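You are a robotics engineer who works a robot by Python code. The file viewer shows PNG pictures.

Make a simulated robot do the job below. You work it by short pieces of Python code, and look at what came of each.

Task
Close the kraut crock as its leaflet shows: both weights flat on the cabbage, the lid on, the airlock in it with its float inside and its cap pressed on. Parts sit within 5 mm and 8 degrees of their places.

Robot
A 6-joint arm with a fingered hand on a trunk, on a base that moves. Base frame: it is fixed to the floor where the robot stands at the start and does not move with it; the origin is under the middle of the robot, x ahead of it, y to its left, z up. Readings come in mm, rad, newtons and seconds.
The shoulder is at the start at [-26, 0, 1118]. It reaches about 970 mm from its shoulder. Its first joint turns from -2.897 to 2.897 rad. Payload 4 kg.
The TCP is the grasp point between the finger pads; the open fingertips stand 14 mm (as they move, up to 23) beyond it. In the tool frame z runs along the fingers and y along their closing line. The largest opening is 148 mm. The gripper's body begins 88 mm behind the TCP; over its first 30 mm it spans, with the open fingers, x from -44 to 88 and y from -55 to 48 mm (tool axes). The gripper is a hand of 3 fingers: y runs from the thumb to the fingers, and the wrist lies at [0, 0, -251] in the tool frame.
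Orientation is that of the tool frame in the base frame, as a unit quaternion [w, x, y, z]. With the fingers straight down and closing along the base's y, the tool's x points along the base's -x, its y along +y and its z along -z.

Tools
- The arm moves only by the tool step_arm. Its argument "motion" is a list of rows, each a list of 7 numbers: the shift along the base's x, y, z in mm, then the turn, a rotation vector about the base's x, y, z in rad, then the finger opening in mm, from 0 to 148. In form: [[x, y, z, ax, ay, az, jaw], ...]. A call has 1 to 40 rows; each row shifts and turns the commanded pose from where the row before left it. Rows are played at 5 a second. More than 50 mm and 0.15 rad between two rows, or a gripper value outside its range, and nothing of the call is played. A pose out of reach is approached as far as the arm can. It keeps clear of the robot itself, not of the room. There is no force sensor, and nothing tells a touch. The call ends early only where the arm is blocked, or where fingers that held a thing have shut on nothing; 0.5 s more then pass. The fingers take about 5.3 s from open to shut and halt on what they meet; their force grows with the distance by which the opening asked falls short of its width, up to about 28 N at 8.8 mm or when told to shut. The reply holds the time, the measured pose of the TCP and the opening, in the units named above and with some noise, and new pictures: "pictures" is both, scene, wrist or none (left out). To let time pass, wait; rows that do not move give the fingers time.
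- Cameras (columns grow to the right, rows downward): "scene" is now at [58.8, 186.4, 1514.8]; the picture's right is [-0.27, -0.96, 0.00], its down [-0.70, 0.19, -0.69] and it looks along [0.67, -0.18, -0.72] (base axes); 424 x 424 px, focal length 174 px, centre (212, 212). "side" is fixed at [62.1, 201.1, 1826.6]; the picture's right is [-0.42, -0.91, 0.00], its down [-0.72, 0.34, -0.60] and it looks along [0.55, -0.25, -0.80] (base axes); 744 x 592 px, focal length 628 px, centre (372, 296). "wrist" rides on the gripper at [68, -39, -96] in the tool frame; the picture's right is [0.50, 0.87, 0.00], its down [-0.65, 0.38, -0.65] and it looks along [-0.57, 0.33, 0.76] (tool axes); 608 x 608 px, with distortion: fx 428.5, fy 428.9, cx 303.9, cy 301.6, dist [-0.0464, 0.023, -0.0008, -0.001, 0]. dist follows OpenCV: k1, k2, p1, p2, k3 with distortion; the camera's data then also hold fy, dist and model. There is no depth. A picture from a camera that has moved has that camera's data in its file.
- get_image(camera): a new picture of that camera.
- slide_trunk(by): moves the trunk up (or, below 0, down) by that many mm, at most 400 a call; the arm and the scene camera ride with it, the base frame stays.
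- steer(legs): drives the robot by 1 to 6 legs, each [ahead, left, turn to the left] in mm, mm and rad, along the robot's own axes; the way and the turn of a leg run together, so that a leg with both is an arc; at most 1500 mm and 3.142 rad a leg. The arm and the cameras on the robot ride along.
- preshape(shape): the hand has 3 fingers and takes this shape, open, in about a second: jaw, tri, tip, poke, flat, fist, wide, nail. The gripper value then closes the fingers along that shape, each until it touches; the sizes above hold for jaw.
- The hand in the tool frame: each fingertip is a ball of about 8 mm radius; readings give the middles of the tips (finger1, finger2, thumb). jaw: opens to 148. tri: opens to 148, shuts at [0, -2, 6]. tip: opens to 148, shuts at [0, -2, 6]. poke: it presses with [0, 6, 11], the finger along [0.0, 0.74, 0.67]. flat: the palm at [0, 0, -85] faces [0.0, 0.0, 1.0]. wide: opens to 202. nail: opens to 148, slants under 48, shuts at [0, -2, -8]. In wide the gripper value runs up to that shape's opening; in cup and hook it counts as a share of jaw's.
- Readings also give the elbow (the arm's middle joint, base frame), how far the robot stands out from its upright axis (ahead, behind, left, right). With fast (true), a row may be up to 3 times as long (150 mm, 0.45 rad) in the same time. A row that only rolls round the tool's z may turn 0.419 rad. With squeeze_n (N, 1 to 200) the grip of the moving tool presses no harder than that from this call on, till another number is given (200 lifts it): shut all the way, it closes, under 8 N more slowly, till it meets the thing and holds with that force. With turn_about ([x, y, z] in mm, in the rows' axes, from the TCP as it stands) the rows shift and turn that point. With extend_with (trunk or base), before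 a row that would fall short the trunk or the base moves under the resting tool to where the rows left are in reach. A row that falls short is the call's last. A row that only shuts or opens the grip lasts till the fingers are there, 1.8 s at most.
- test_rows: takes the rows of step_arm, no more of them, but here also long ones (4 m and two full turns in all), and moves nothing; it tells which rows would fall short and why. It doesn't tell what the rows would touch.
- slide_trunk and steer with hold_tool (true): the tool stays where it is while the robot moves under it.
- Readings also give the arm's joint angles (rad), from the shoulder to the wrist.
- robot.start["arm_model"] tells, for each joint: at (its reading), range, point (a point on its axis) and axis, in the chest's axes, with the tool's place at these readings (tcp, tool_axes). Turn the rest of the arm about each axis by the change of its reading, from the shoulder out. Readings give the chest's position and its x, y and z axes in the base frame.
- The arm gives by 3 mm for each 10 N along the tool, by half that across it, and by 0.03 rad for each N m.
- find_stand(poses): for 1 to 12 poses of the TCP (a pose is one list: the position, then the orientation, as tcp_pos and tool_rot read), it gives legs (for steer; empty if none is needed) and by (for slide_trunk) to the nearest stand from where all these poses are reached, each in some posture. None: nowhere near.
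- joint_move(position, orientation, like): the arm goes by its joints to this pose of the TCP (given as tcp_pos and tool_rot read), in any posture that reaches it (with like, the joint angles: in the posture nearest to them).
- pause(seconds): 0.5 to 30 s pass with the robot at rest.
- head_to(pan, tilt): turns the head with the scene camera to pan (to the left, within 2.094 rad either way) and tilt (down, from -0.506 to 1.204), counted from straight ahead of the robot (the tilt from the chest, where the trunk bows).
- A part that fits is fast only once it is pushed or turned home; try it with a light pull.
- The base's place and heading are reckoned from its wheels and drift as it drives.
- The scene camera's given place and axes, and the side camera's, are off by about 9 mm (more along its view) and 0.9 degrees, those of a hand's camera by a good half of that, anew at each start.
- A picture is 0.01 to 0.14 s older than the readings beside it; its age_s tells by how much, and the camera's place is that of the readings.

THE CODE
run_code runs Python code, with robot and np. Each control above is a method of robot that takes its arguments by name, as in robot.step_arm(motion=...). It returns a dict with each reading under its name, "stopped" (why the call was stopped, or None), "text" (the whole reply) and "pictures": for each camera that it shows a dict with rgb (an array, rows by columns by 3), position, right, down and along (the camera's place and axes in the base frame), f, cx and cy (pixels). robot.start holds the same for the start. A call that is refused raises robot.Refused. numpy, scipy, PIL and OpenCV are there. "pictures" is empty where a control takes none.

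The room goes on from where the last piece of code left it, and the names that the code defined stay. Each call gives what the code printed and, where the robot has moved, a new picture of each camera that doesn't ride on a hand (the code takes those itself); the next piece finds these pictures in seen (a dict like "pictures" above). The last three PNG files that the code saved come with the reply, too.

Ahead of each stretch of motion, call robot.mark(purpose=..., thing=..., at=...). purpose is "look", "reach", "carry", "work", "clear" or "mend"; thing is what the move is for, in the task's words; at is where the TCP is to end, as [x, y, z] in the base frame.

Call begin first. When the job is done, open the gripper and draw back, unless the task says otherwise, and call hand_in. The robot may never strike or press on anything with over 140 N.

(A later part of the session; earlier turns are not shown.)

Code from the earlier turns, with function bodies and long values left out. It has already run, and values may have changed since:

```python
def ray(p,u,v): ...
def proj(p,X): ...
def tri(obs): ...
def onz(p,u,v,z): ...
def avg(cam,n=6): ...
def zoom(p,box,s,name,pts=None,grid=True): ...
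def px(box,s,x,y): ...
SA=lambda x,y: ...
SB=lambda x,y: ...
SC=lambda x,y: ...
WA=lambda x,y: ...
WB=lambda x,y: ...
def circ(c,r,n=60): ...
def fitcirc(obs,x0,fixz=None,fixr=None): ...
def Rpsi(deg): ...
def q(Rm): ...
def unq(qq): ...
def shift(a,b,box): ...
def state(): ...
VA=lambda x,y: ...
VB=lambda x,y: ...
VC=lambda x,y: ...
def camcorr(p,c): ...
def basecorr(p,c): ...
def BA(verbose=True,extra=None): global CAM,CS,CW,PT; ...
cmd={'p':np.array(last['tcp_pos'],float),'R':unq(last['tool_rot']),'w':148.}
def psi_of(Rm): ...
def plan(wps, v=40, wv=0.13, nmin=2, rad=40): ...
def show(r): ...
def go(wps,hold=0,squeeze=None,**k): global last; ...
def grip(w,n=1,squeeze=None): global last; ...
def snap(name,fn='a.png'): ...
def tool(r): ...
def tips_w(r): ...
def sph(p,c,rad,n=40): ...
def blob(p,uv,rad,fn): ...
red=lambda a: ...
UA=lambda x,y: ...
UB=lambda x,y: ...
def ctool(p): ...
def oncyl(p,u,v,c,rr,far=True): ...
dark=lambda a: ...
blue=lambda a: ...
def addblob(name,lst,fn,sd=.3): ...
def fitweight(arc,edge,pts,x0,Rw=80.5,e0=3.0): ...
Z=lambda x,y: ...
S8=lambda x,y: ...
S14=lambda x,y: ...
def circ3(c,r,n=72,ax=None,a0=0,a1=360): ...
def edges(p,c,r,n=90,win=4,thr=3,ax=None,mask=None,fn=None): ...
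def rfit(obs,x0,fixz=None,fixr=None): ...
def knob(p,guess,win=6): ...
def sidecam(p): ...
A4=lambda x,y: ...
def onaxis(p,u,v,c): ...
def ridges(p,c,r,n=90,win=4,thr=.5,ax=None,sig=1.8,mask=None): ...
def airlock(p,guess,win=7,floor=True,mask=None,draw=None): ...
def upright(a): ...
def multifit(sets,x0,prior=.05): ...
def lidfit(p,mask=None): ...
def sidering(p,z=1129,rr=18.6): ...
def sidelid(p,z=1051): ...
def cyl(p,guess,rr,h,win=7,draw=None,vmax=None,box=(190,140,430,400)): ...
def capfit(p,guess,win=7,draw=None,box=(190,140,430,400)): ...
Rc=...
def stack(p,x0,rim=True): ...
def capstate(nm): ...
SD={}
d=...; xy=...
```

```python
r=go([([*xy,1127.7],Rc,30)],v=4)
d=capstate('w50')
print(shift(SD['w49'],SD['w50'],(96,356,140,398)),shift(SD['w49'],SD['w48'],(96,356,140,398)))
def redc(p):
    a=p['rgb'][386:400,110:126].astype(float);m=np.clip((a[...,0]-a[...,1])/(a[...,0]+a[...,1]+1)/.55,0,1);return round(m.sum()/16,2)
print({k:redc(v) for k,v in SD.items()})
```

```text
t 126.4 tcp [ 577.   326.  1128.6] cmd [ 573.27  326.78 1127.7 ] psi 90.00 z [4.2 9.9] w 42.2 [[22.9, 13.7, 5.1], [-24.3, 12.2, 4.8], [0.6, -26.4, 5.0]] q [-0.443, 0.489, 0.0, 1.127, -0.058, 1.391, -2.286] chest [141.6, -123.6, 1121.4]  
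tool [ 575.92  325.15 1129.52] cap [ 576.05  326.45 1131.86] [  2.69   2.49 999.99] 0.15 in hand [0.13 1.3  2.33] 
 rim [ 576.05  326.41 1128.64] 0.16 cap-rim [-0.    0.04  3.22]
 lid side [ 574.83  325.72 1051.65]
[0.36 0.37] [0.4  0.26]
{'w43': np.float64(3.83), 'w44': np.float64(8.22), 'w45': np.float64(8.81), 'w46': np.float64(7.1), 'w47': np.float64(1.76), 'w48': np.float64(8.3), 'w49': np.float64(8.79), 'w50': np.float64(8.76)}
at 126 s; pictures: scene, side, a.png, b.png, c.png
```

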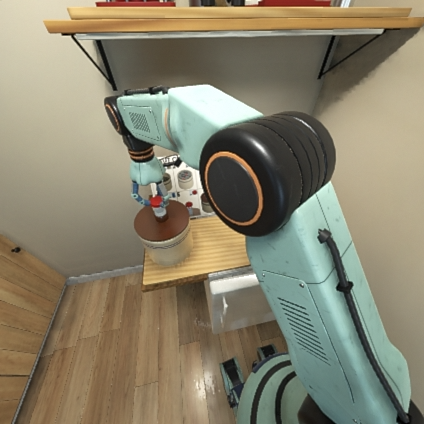

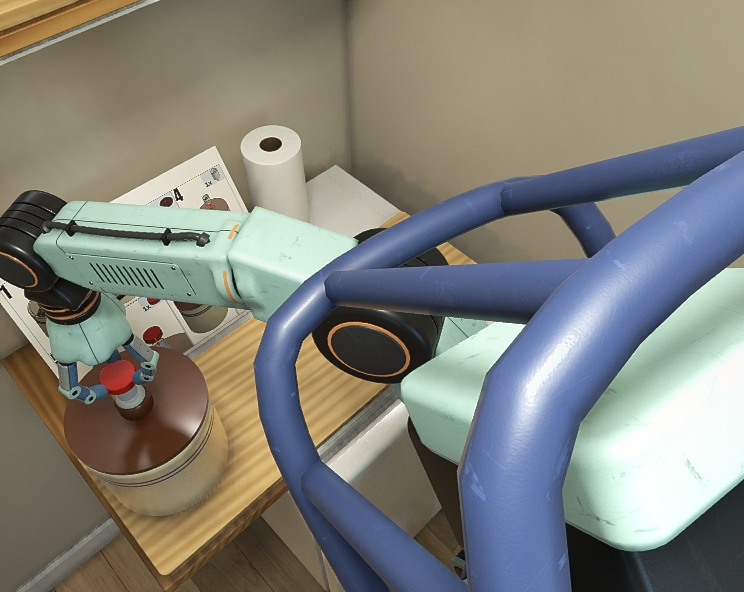

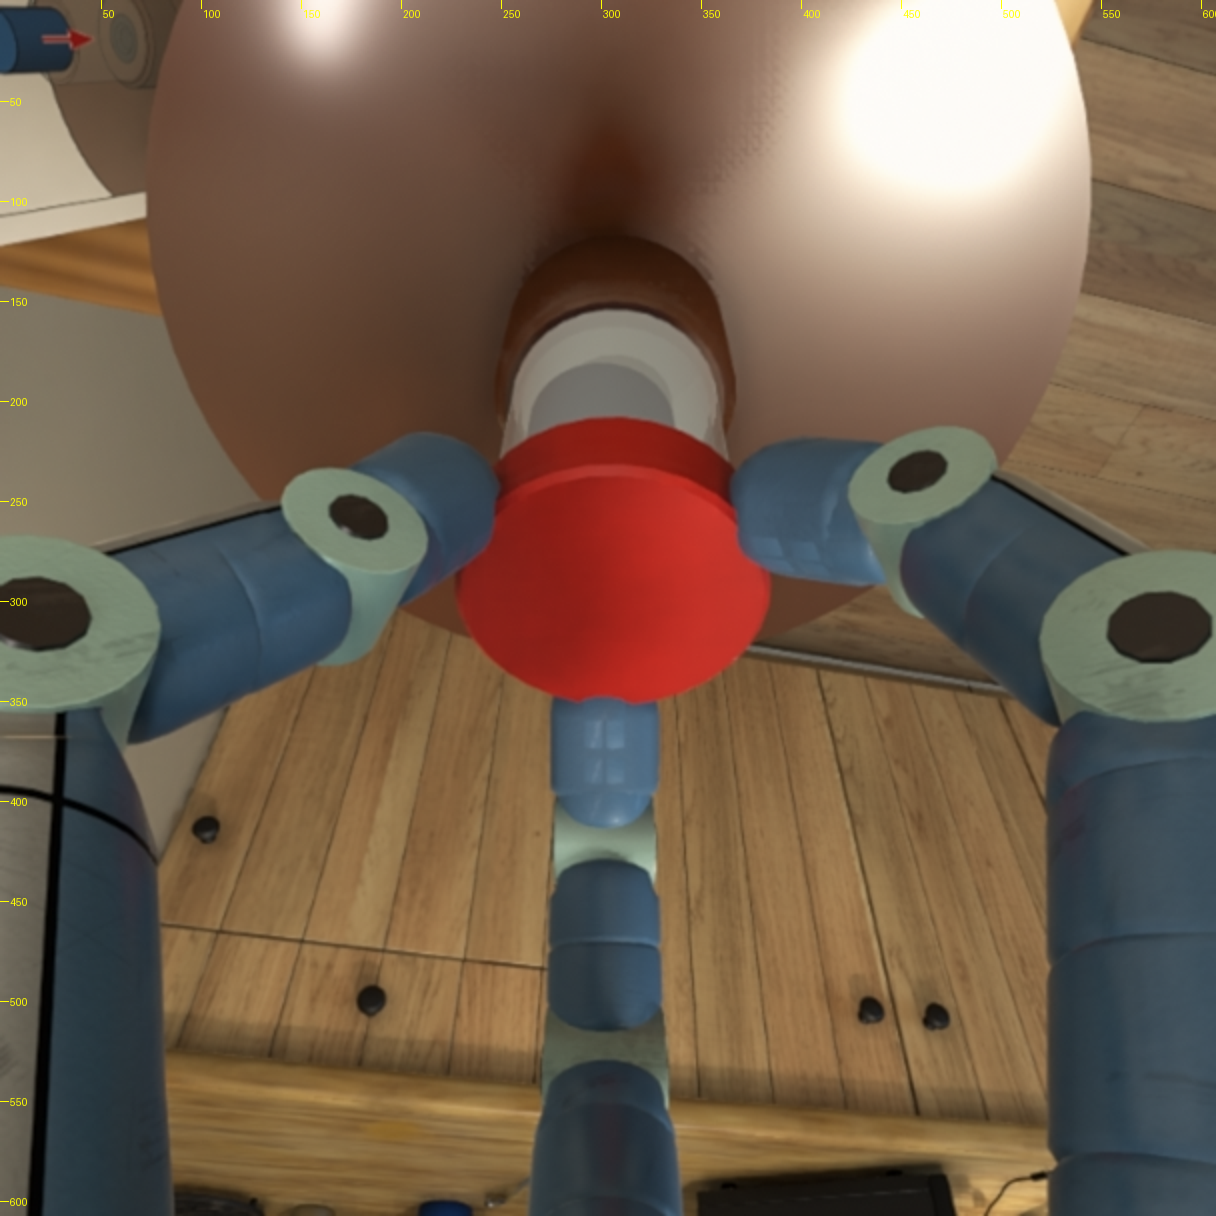

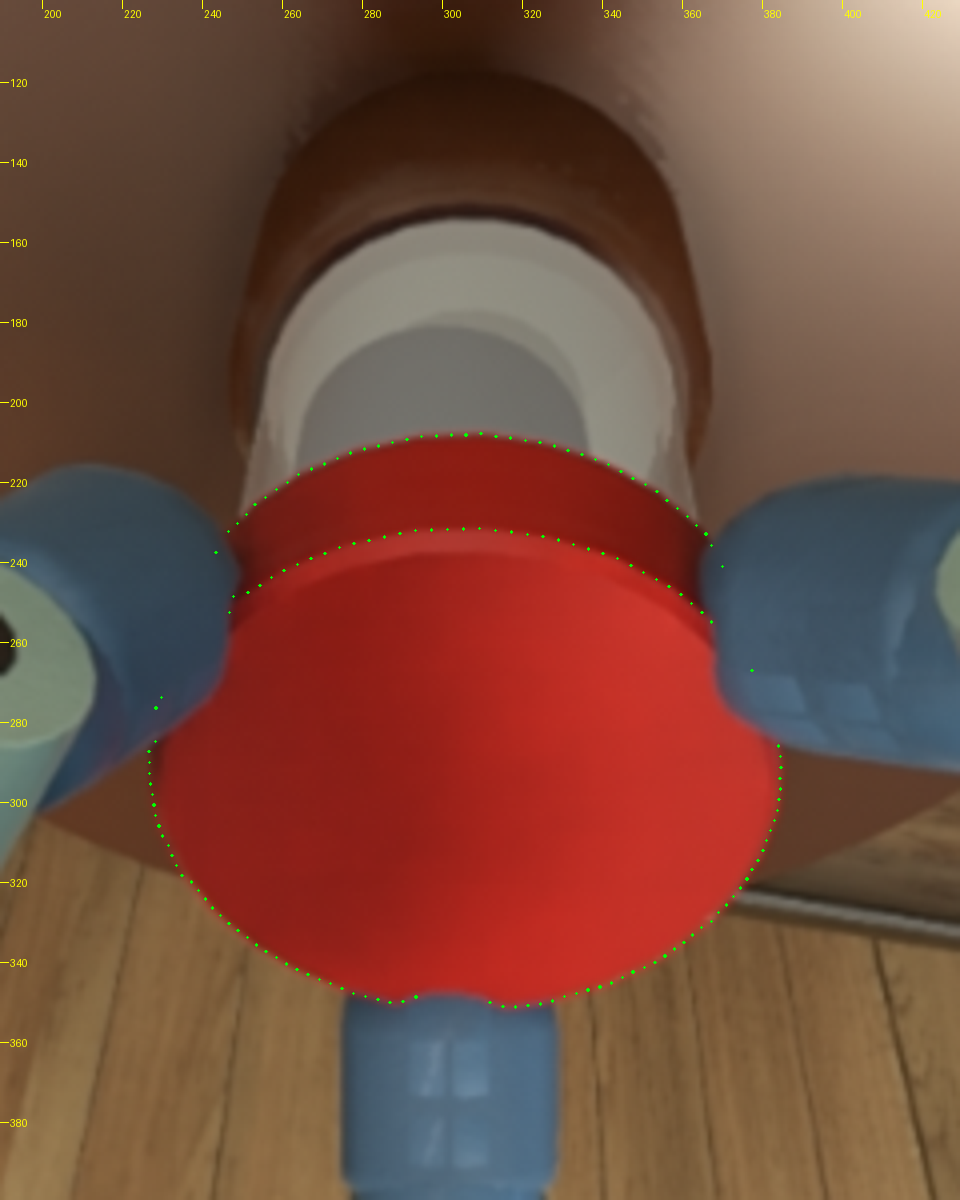

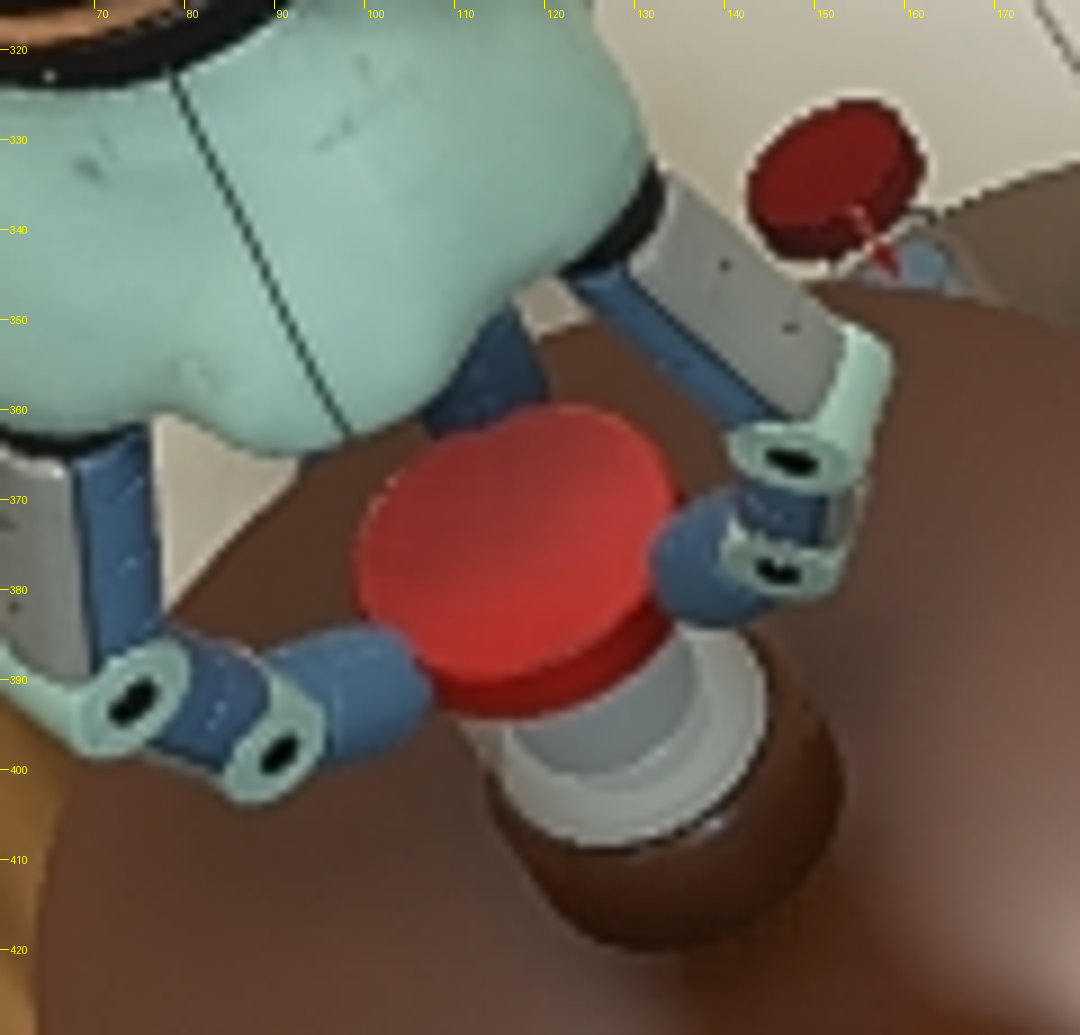

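```python
r=go([([*xy,1129.3],Rc,30)],v=1.5)
d=capstate('w51')
print({k:redc(v) for k,v in SD.items()})
```

```text
t 127.1 tcp [ 577.   326.  1128.9] cmd [ 573.27  326.78 1129.3 ] psi 90.00 z [4.2 7.1] w 41.9 [[22.9, 13.7, 5.1], [-24.3, 12.2, 4.8], [0.6, -26.4, 5.0]] q [-0.443, 0.489, 0.0, 1.126, -0.058, 1.393, -2.286] chest [141.9, -121.3, 1123.0]  
tool [ 575.99  325.17 1129.87] cap [ 576.08  326.42 1131.97] [  1.56   3.77 999.99] 0.16 in hand [0.09 1.25 2.1 ] 
 rim [ 576.07  326.41 1128.7 ] 0.16 cap-rim [0.01 0.02 3.27]
 lid side [ 574.83  325.72 1051.62]
{'w43': np.float64(3.83), 'w44': np.float64(8.22), 'w45': np.float64(8.81), 'w46': np.float64(7.1), 'w47': np.float64(1.76), 'w48': np.float64(8.3), 'w49': np.float64(8.79), 'w50': np.float64(8.76), 'w51': np.float64(8.79)}
at 127 s; pictures: scene, side, a.png, b.png, c.png
```

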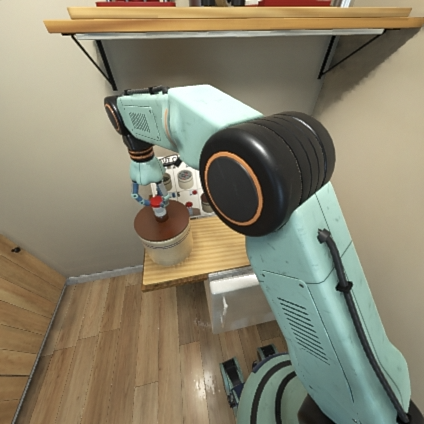

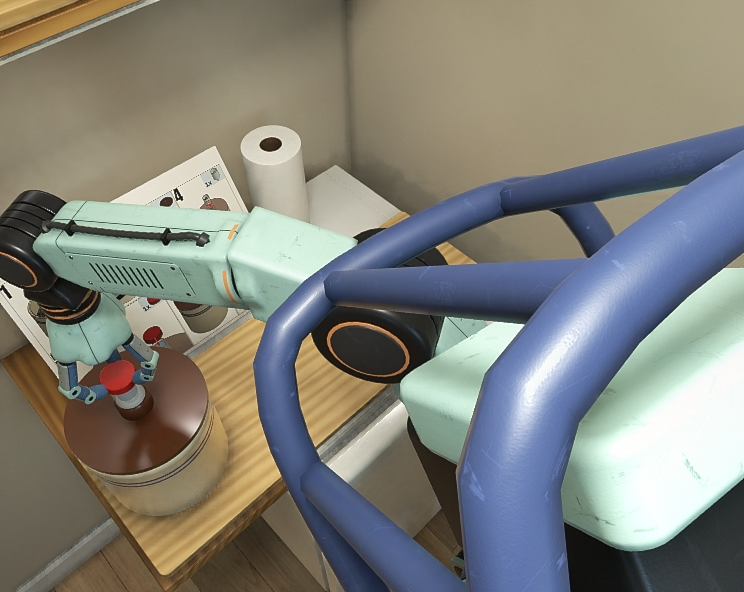

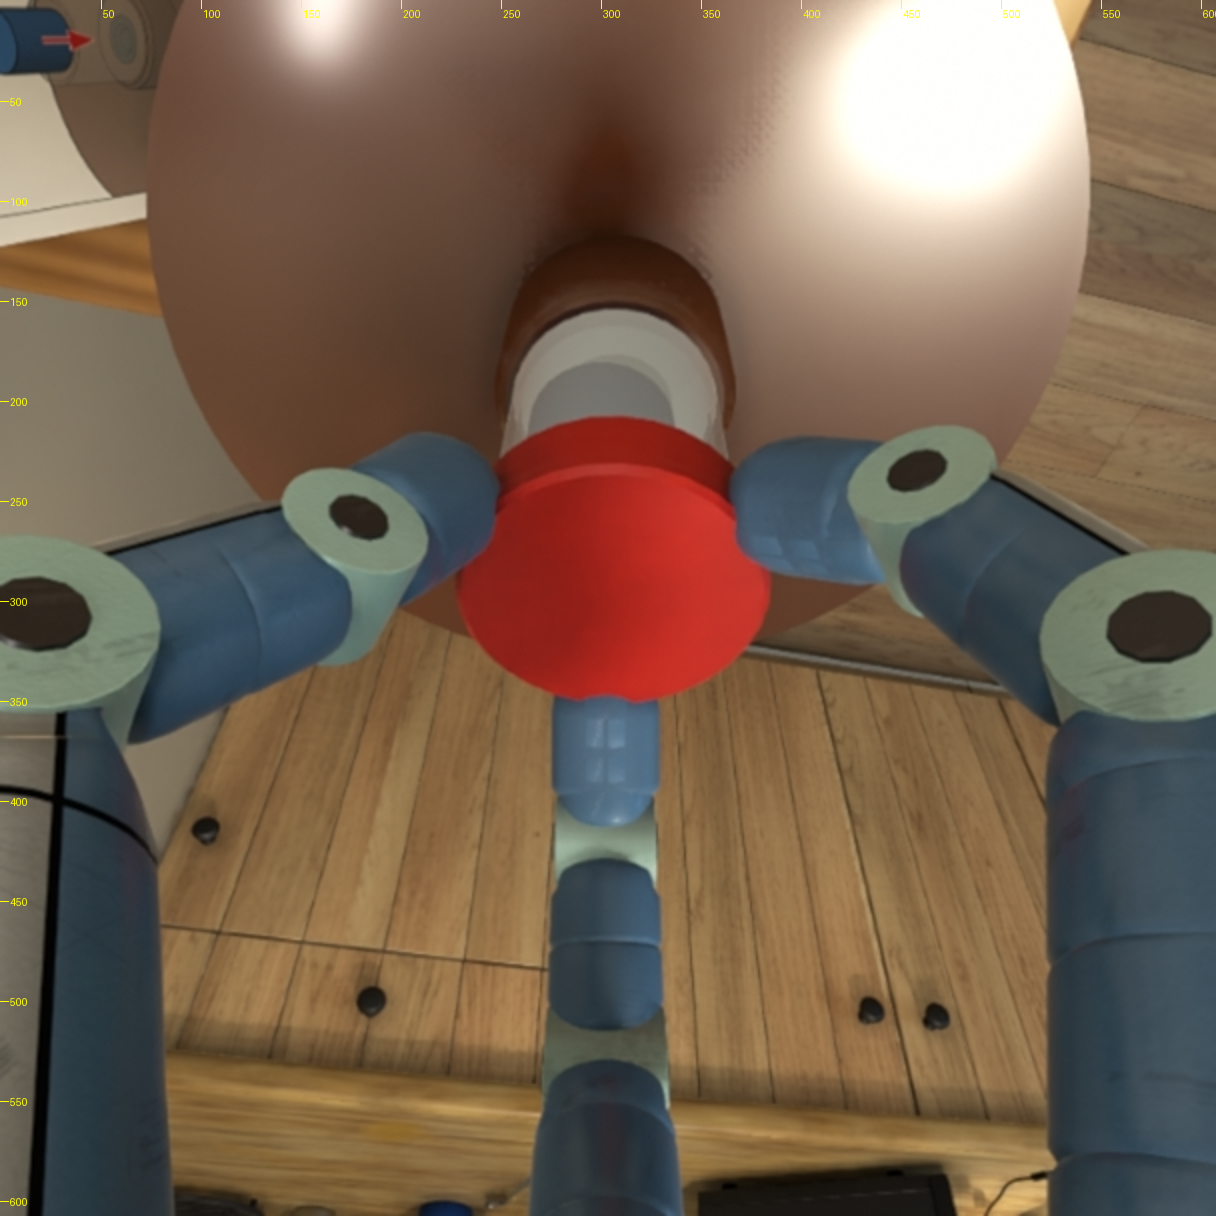

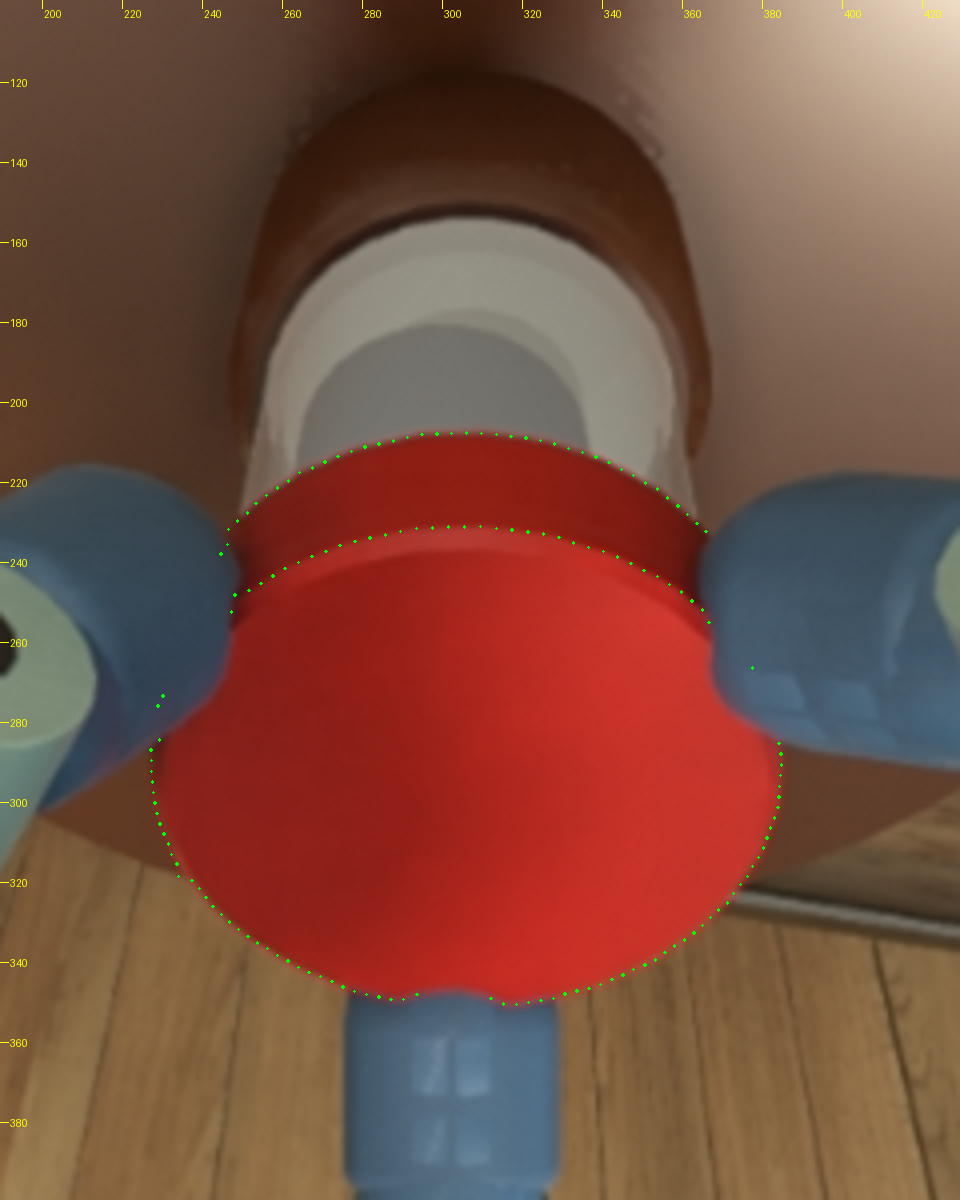

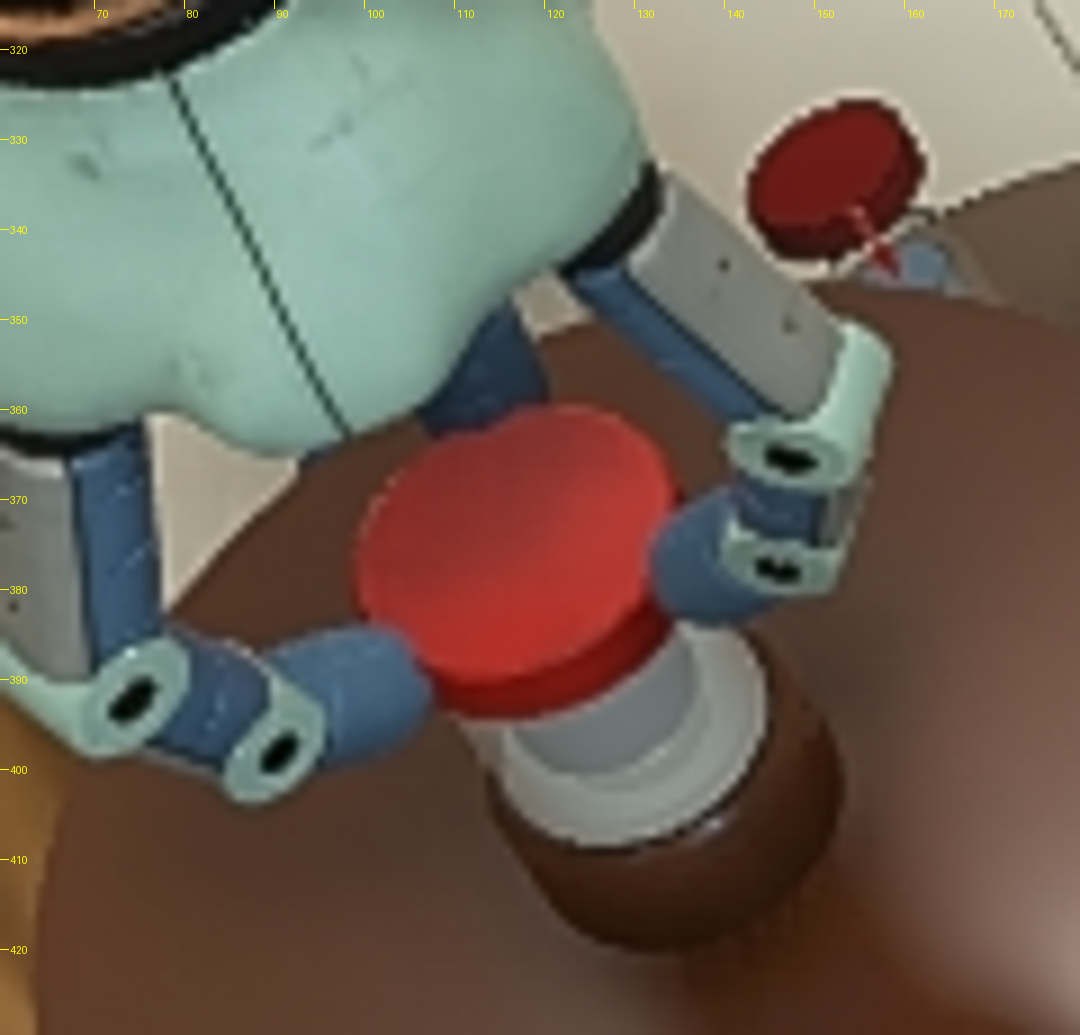

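```python
robot.mark(purpose='clear',thing='cap',at=[600,200,1190])
r=go([([*xy,1127],Rc,30)],v=4)
r=grip(62,1)
print(r['text'] if isinstance(r,dict) else r)
print(capstate('w52'))
```

```text
t 127.7 tcp [ 577.2  326.1 1128.6] cmd [ 573.27  326.78 1127.  ] psi 90.00 z [4.2 9.9] w 41.9 [[22.9, 13.7, 5.1], [-24.3, 12.2, 4.8], [0.6, -26.4, 5.0]] q [-0.443, 0.489, 0.0, 1.127, -0.058, 1.391, -2.285] chest [141.9, -121.4, 1123.1]  
t 129.0 tcp [ 576.4  326.2 1128.2] cmd [ 573.27  326.78 1127.  ] psi 90.16 z [2.8 8.5] w 61.9 [[33.8, 19.0, 5.2], [-34.0, 19.1, 6.1], [0.3, -38.9, 5.7]] q [-0.442, 0.49, 0.0, 1.127, -0.058, 1.391, -2.288] chest [141.9, -121.4, 1123.0]  
clock: 129.0
tcp_pos: [576.4, 326.2, 1128.2]
tool_rot: [-0.004, 0.708, -0.706, -0.002]
width: 61.9
shape: jaw
fingertips: [[33.8, 19.0, 5.2], [-34.0, 19.1, 6.1], [0.3, -38.9, 5.7]]
joint angles: [-0.442, 0.49, 0.0, 1.127, -0.058, 1.391, -2.288]
elbow: [347.3, 63.7, 1401.3]
joints allow a turn about the tool's z of: [5.236, -0.698]
trunk travel left (down, up): [-268.0, 48.0]
robot x, y, heading: [194.6, -97.3, 0.409]
stands out: [593.0, 282.0, 352.0, 260.0]
chest position: [141.9, -121.4, 1123.0]
chest axes: [[0.9094, 0.3919, -0.139], [-0.3958, 0.9184, 0.0], [0.1276, 0.055, 0.9903]]
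head pan, tilt: [-0.269, 0.806]
tool [ 577.05  325.66 1128.67] cap [ 577.06  326.86 1131.91] [  2.05   3.5  999.99] 0.13 in hand [0.01 1.2  3.23] 
 rim [ 577.08  326.81 1128.62] 0.14 cap-rim [-0.02  0.06  3.28]
 lid side [ 574.83  325.72 1051.63]
[-0.02  0.06  3.28]
at 129 s; pictures: scene, side, a.png, b.png, c.png
```

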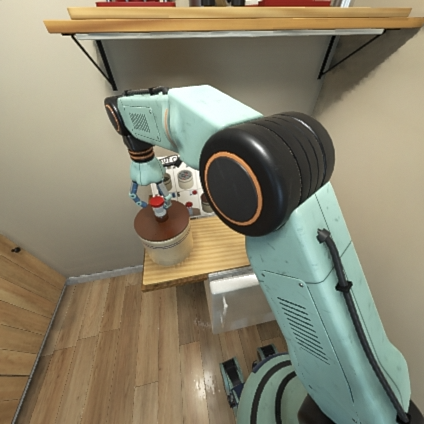

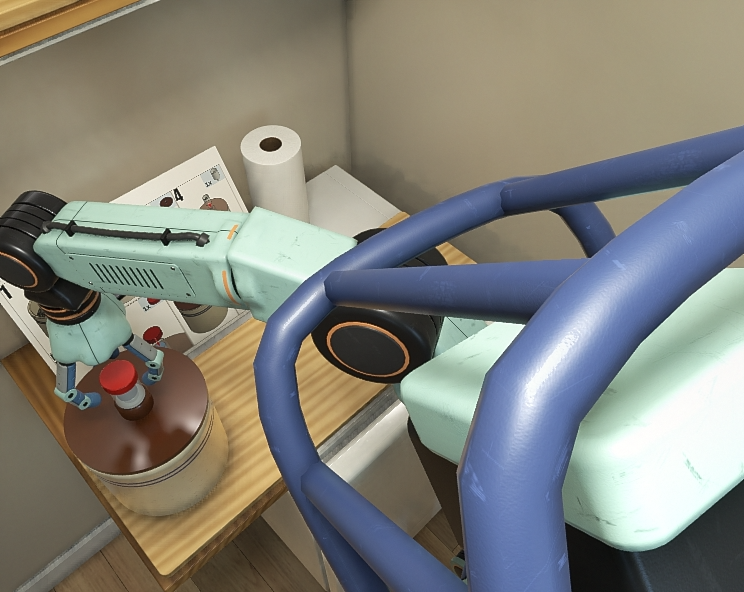

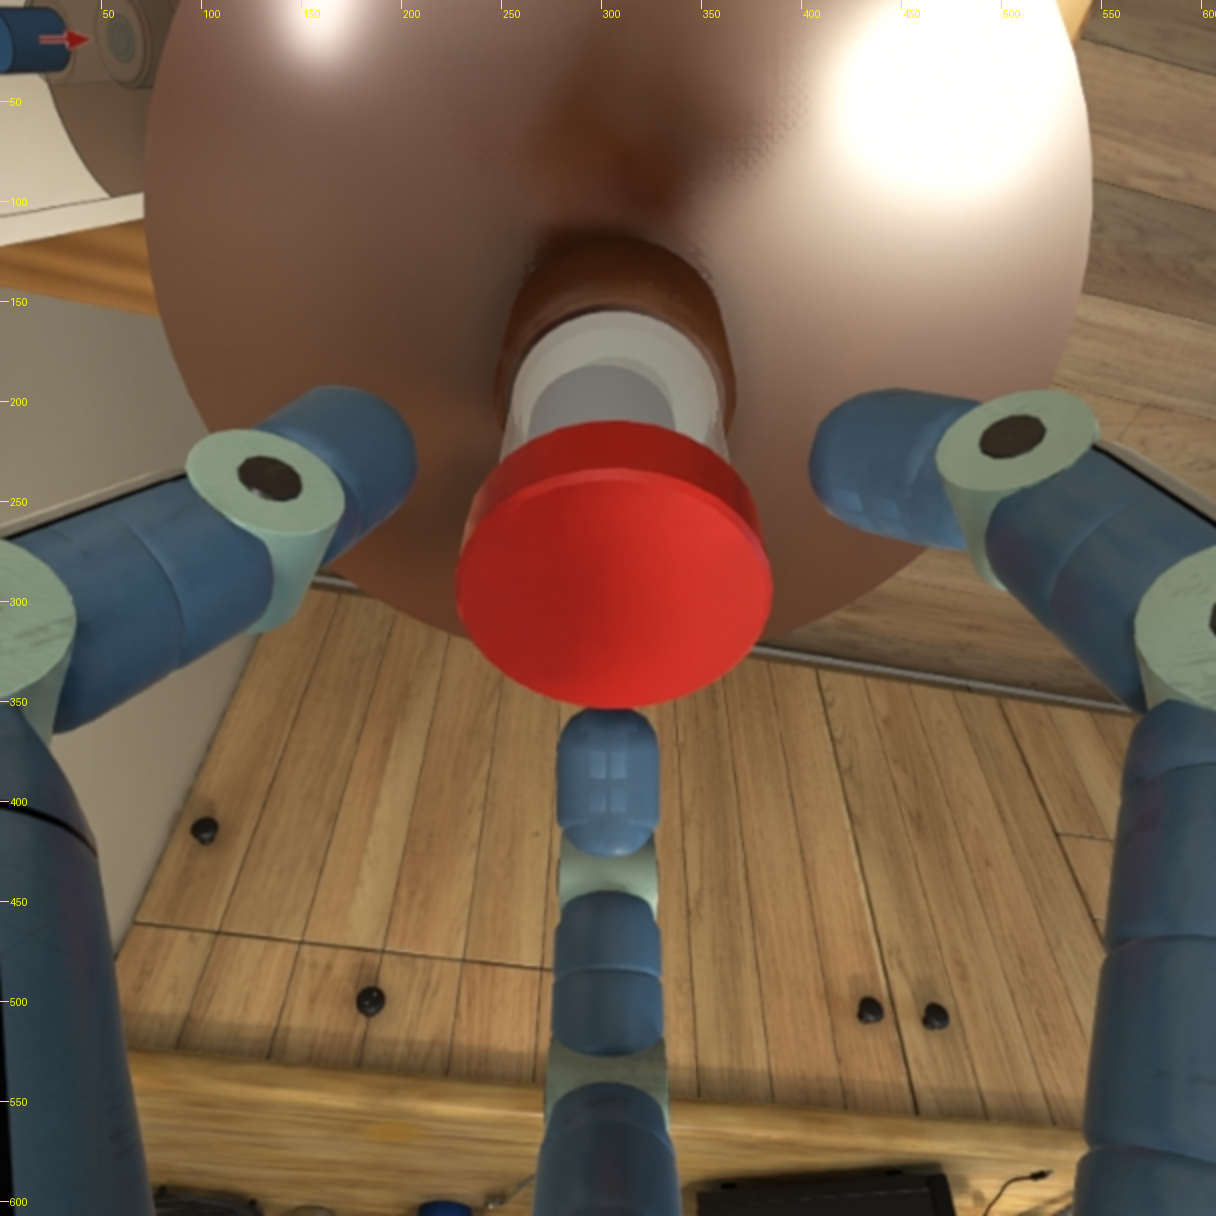

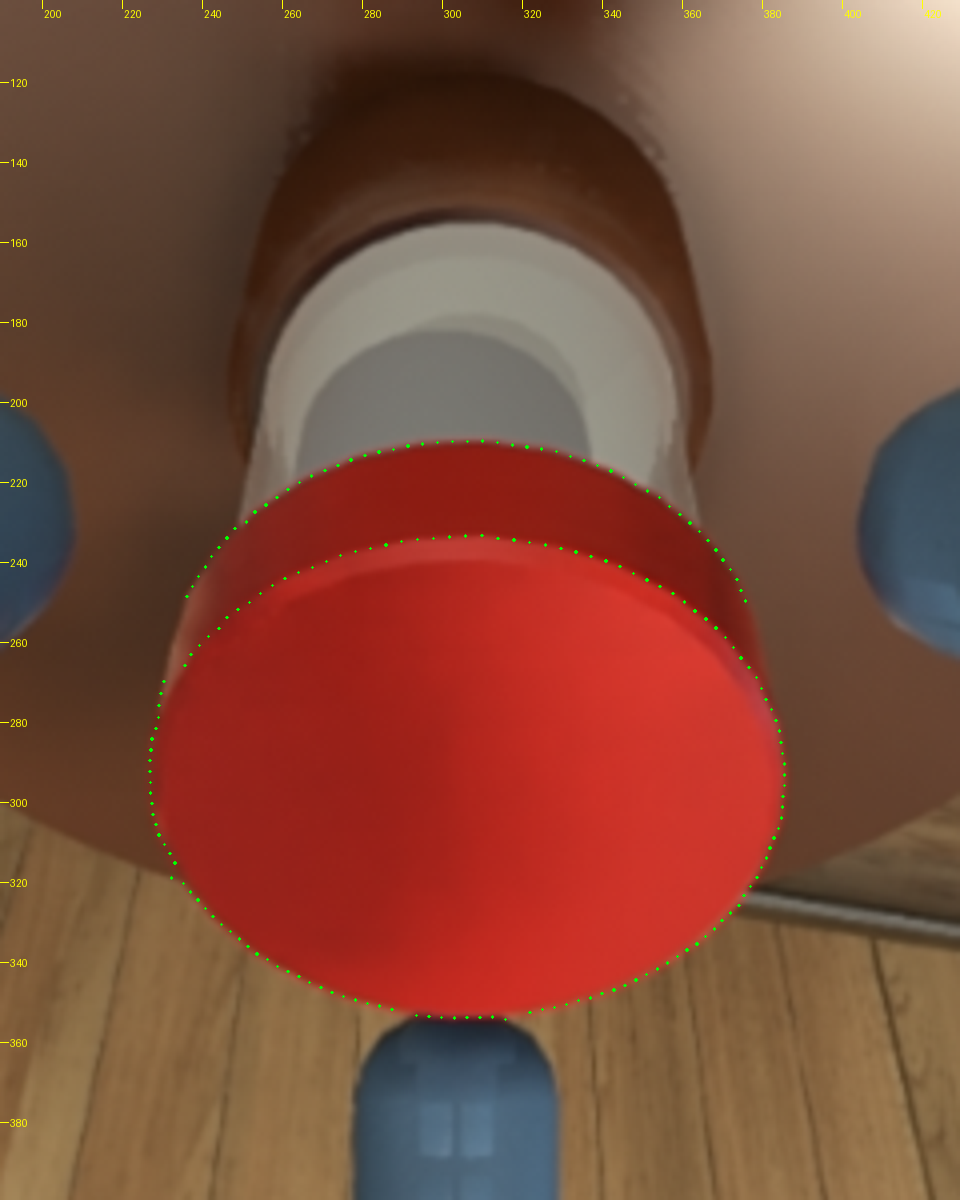

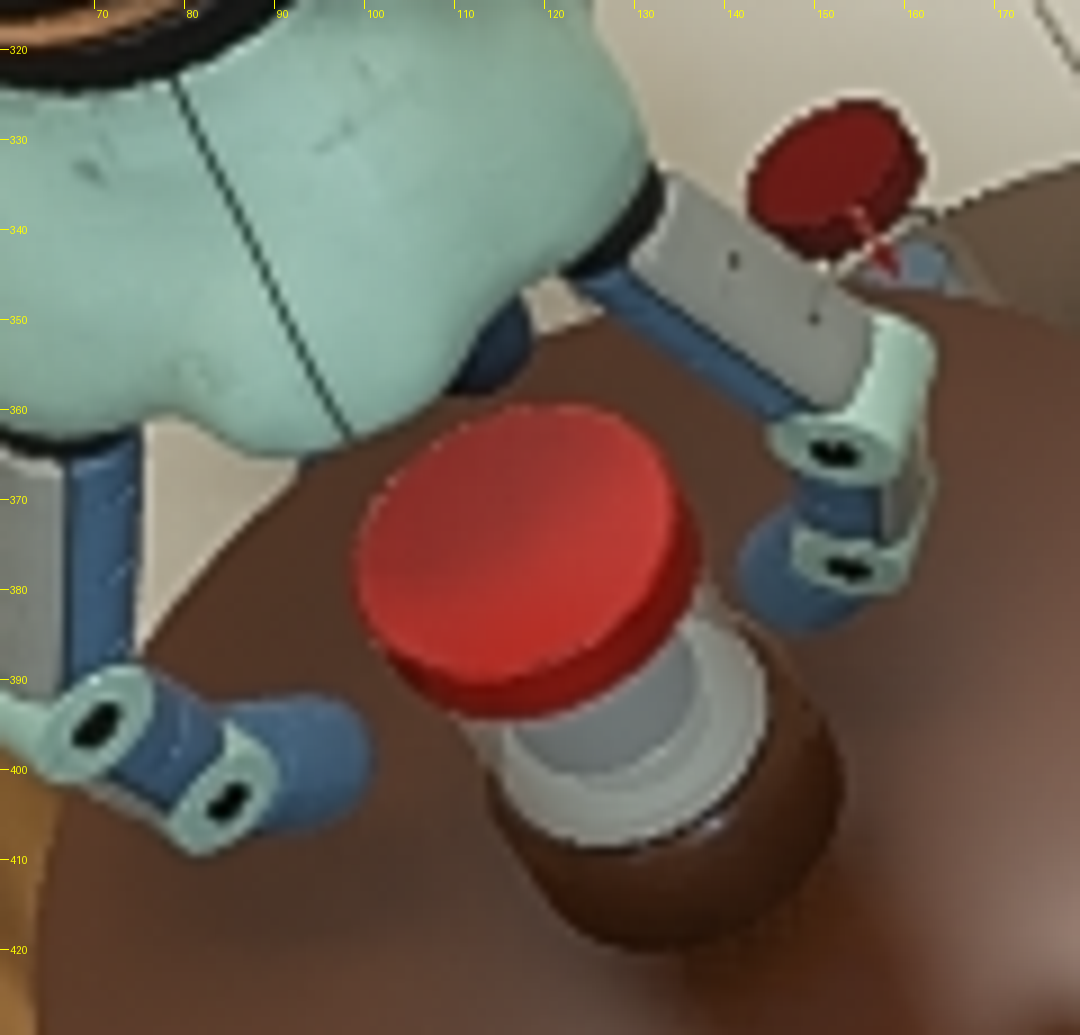

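```python
robot.mark(purpose='clear',thing='cap',at=[585,200,1190])
r=go([([*xy,1172],Rc,75),([576,300,1187],Rc,85),([585,200,1190],Rc,100)],v=25)
s=avg('side'); print(redc(SD['w52']), redc(s)); print(sidelid(s))
zoom(s,(40,315,250,530),5,'a.png')
zoom(s,(0,100,460,592),2,'b.png')
w=avg('wrist'); zoom(w,(0,0,608,608),1,'c.png')
```

```text
t 131.4 tcp [ 588.5  199.5 1191.6] cmd [ 585.  200. 1190.] psi 90.00 z [1.4 9.9] w 99.7 [[49.8, 28.5, 6.3], [-50.4, 29.0, 6.2], [-0.4, -57.7, 6.0]] q [-0.251, 0.237, 0.0, 1.339, -0.03, 1.422, -2.482] chest [141.9, -121.4, 1123.0]  
8.85 8.64
[ 574.84  325.7  1051.86]
at 131 s; pictures: scene, side, a.png, b.png, c.png
```

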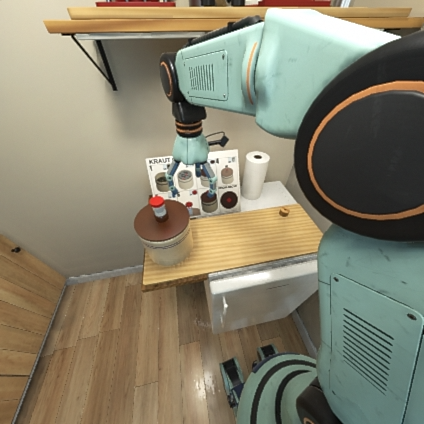

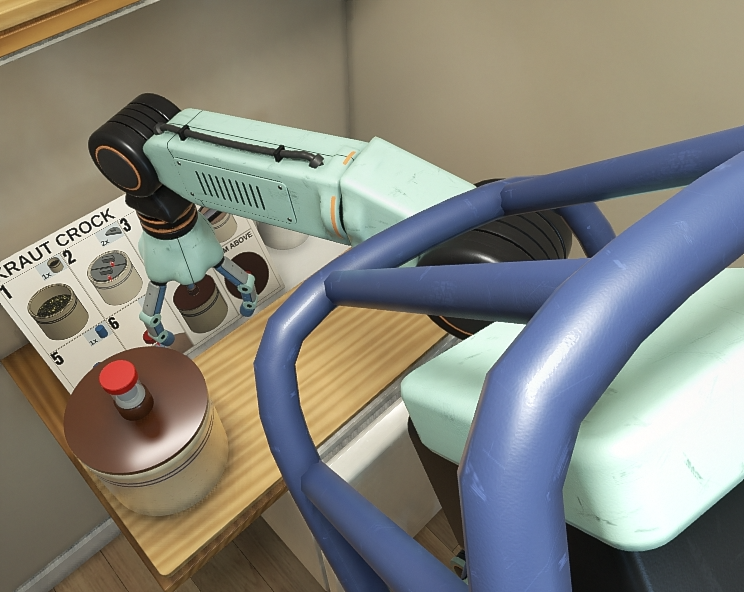

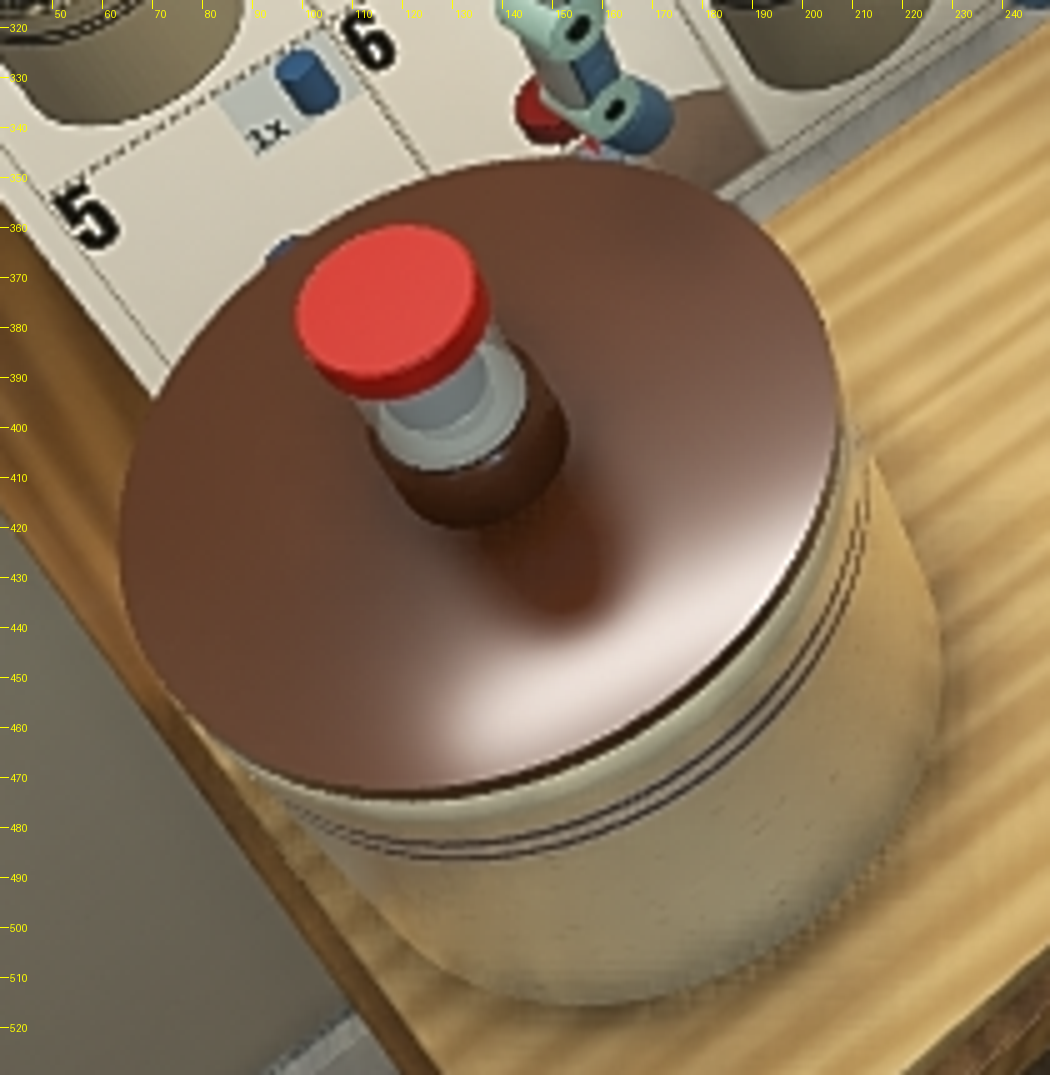

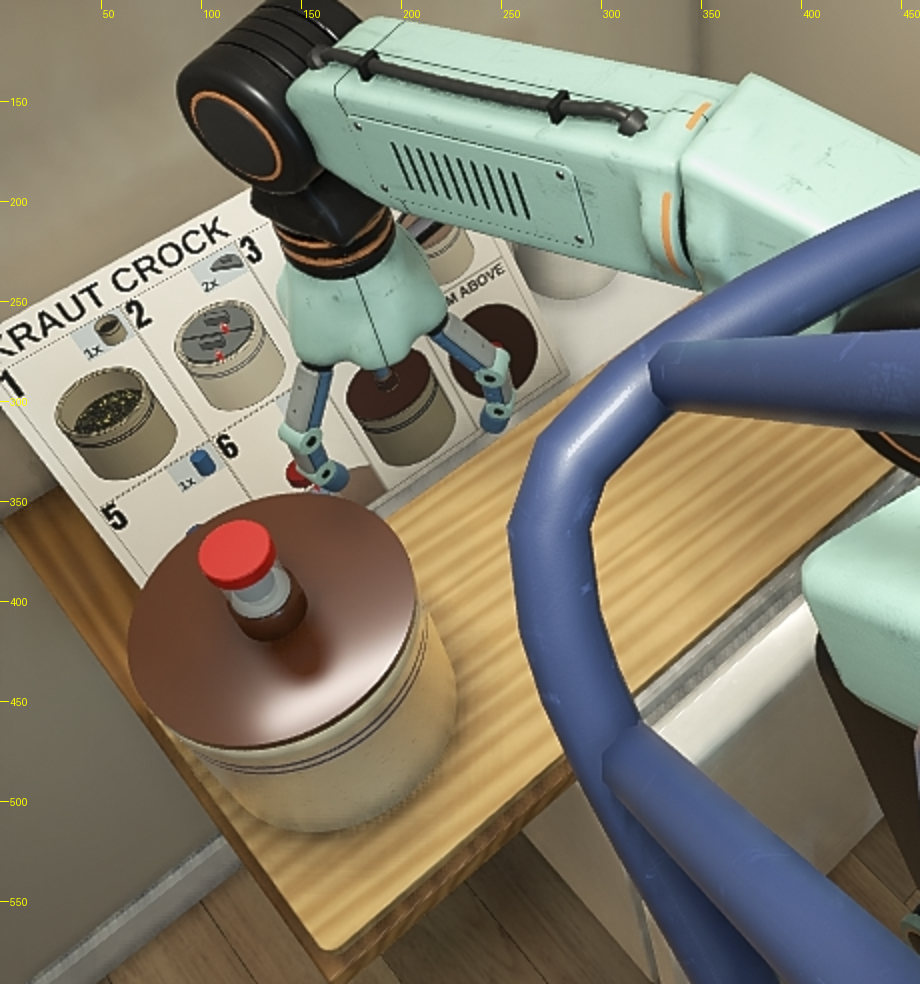

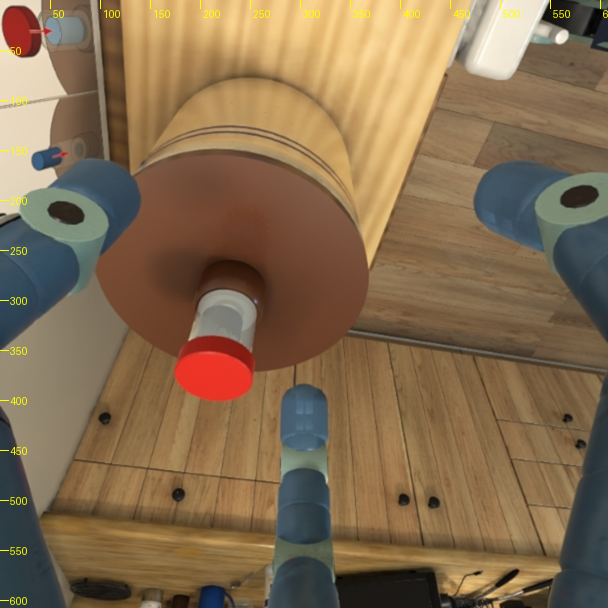

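```python
from scipy.ndimage import map_coordinates
def edges(p):
    im=np.asarray(p['rgb'],float)
    out=[]
    c=np.array([118.,377.])
    for a in np.radians(np.arange(0,360,15)):
        d=np.array([np.cos(a),np.sin(a)])
        t=np.arange(12,26,0.02)
        P=c[None]+t[:,None]*d[None]
        ch=[map_coordinates(im[...,k],[P[:,1],P[:,0]],order=3) for k in range(3)]
        v=ch[0]-ch[1]
        g=-np.gradient(v,t)
        i=np.argmax(g)
        m=(abs(t-t[i])<1.3)
        out.append((t[m]*np.clip(g[m],0,None)).sum()/np.clip(g[m],0,None).sum())
    return np.array(out)
print(list(SD.keys())[-12:])
e0=edges(SD['w52']); e1=edges(s)
print(np.round(e0,2)); print(np.round(e1-e0,2))
A=np.radians(np.arange(0,360,15)); M=np.c_[np.cos(A),np.sin(A),np.ones(len(A))]
for k in list(SD.keys())[-10:]+['now']:
    e=edges(SD[k] if k!='now' else s)-e0
    ok=abs(e)<0.9
    print(k,np.round(np.linalg.lstsq(M[ok],e[ok],rcond=None)[0],2),ok.sum(), redc(SD[k] if k!='now' else s))
from PIL import Image
a=Image.fromarray(np.asarray(SD['w52']['rgb']).astype(np.uint8)).crop((90,350,160,425)).resize((630,675),Image.BICUBIC)
b=Image.fromarray(np.asarray(s['rgb']).astype(np.uint8)).crop((90,350,160,425)).resize((630,675),Image.BICUBIC)
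o=Image.new('RGB',(1260,675)); o.paste(a,(0,0)); o.paste(b,(630,0)); o.save('a.png')
zoom(w,(150,240,300,420),6,'b.png')
```

```text
['w43', 'w44', 'w45', 'w46', 'w47', 'w48', 'w49', 'w50', 'w51', 'w52']
[19.27 18.53 17.74 17.14 16.89 17.03 17.29 18.   18.58 16.68 18.34 19.26
 19.2  18.26 17.51 16.95 16.63 16.85 17.47 18.12 18.97 19.24 18.66 18.08]
[ 0.19  0.19  0.04 -0.05 -0.    0.06  0.07  0.01  0.13  1.22  0.23  0.1
  0.12  0.16  0.08  0.1   0.11  0.01 -0.08 -0.18 -0.14  0.15  0.28  0.68]
w43 [ 0.18 -0.18  0.26] 1 3.83
w44 [-0.22 -0.5  -0.12] 19 8.22
w45 [ 0.11 -0.03 -0.06] 18 8.81
w46 [-0.56 -0.85 -0.14] 5 7.1
w47 [0. 0. 0.] 0 1.76
w48 [-0.21 -0.43 -0.11] 20 8.3
w49 [ 0.06 -0.05 -0.04] 19 8.79
w50 [ 0.1  -0.07 -0.05] 19 8.76
w51 [ 0.08 -0.08 -0.05] 19 8.79
w52 [0. 0. 0.] 24 8.85
now [0.03 0.01 0.1 ] 23 8.64
at 131 s; pictures: a.png, b.png
```

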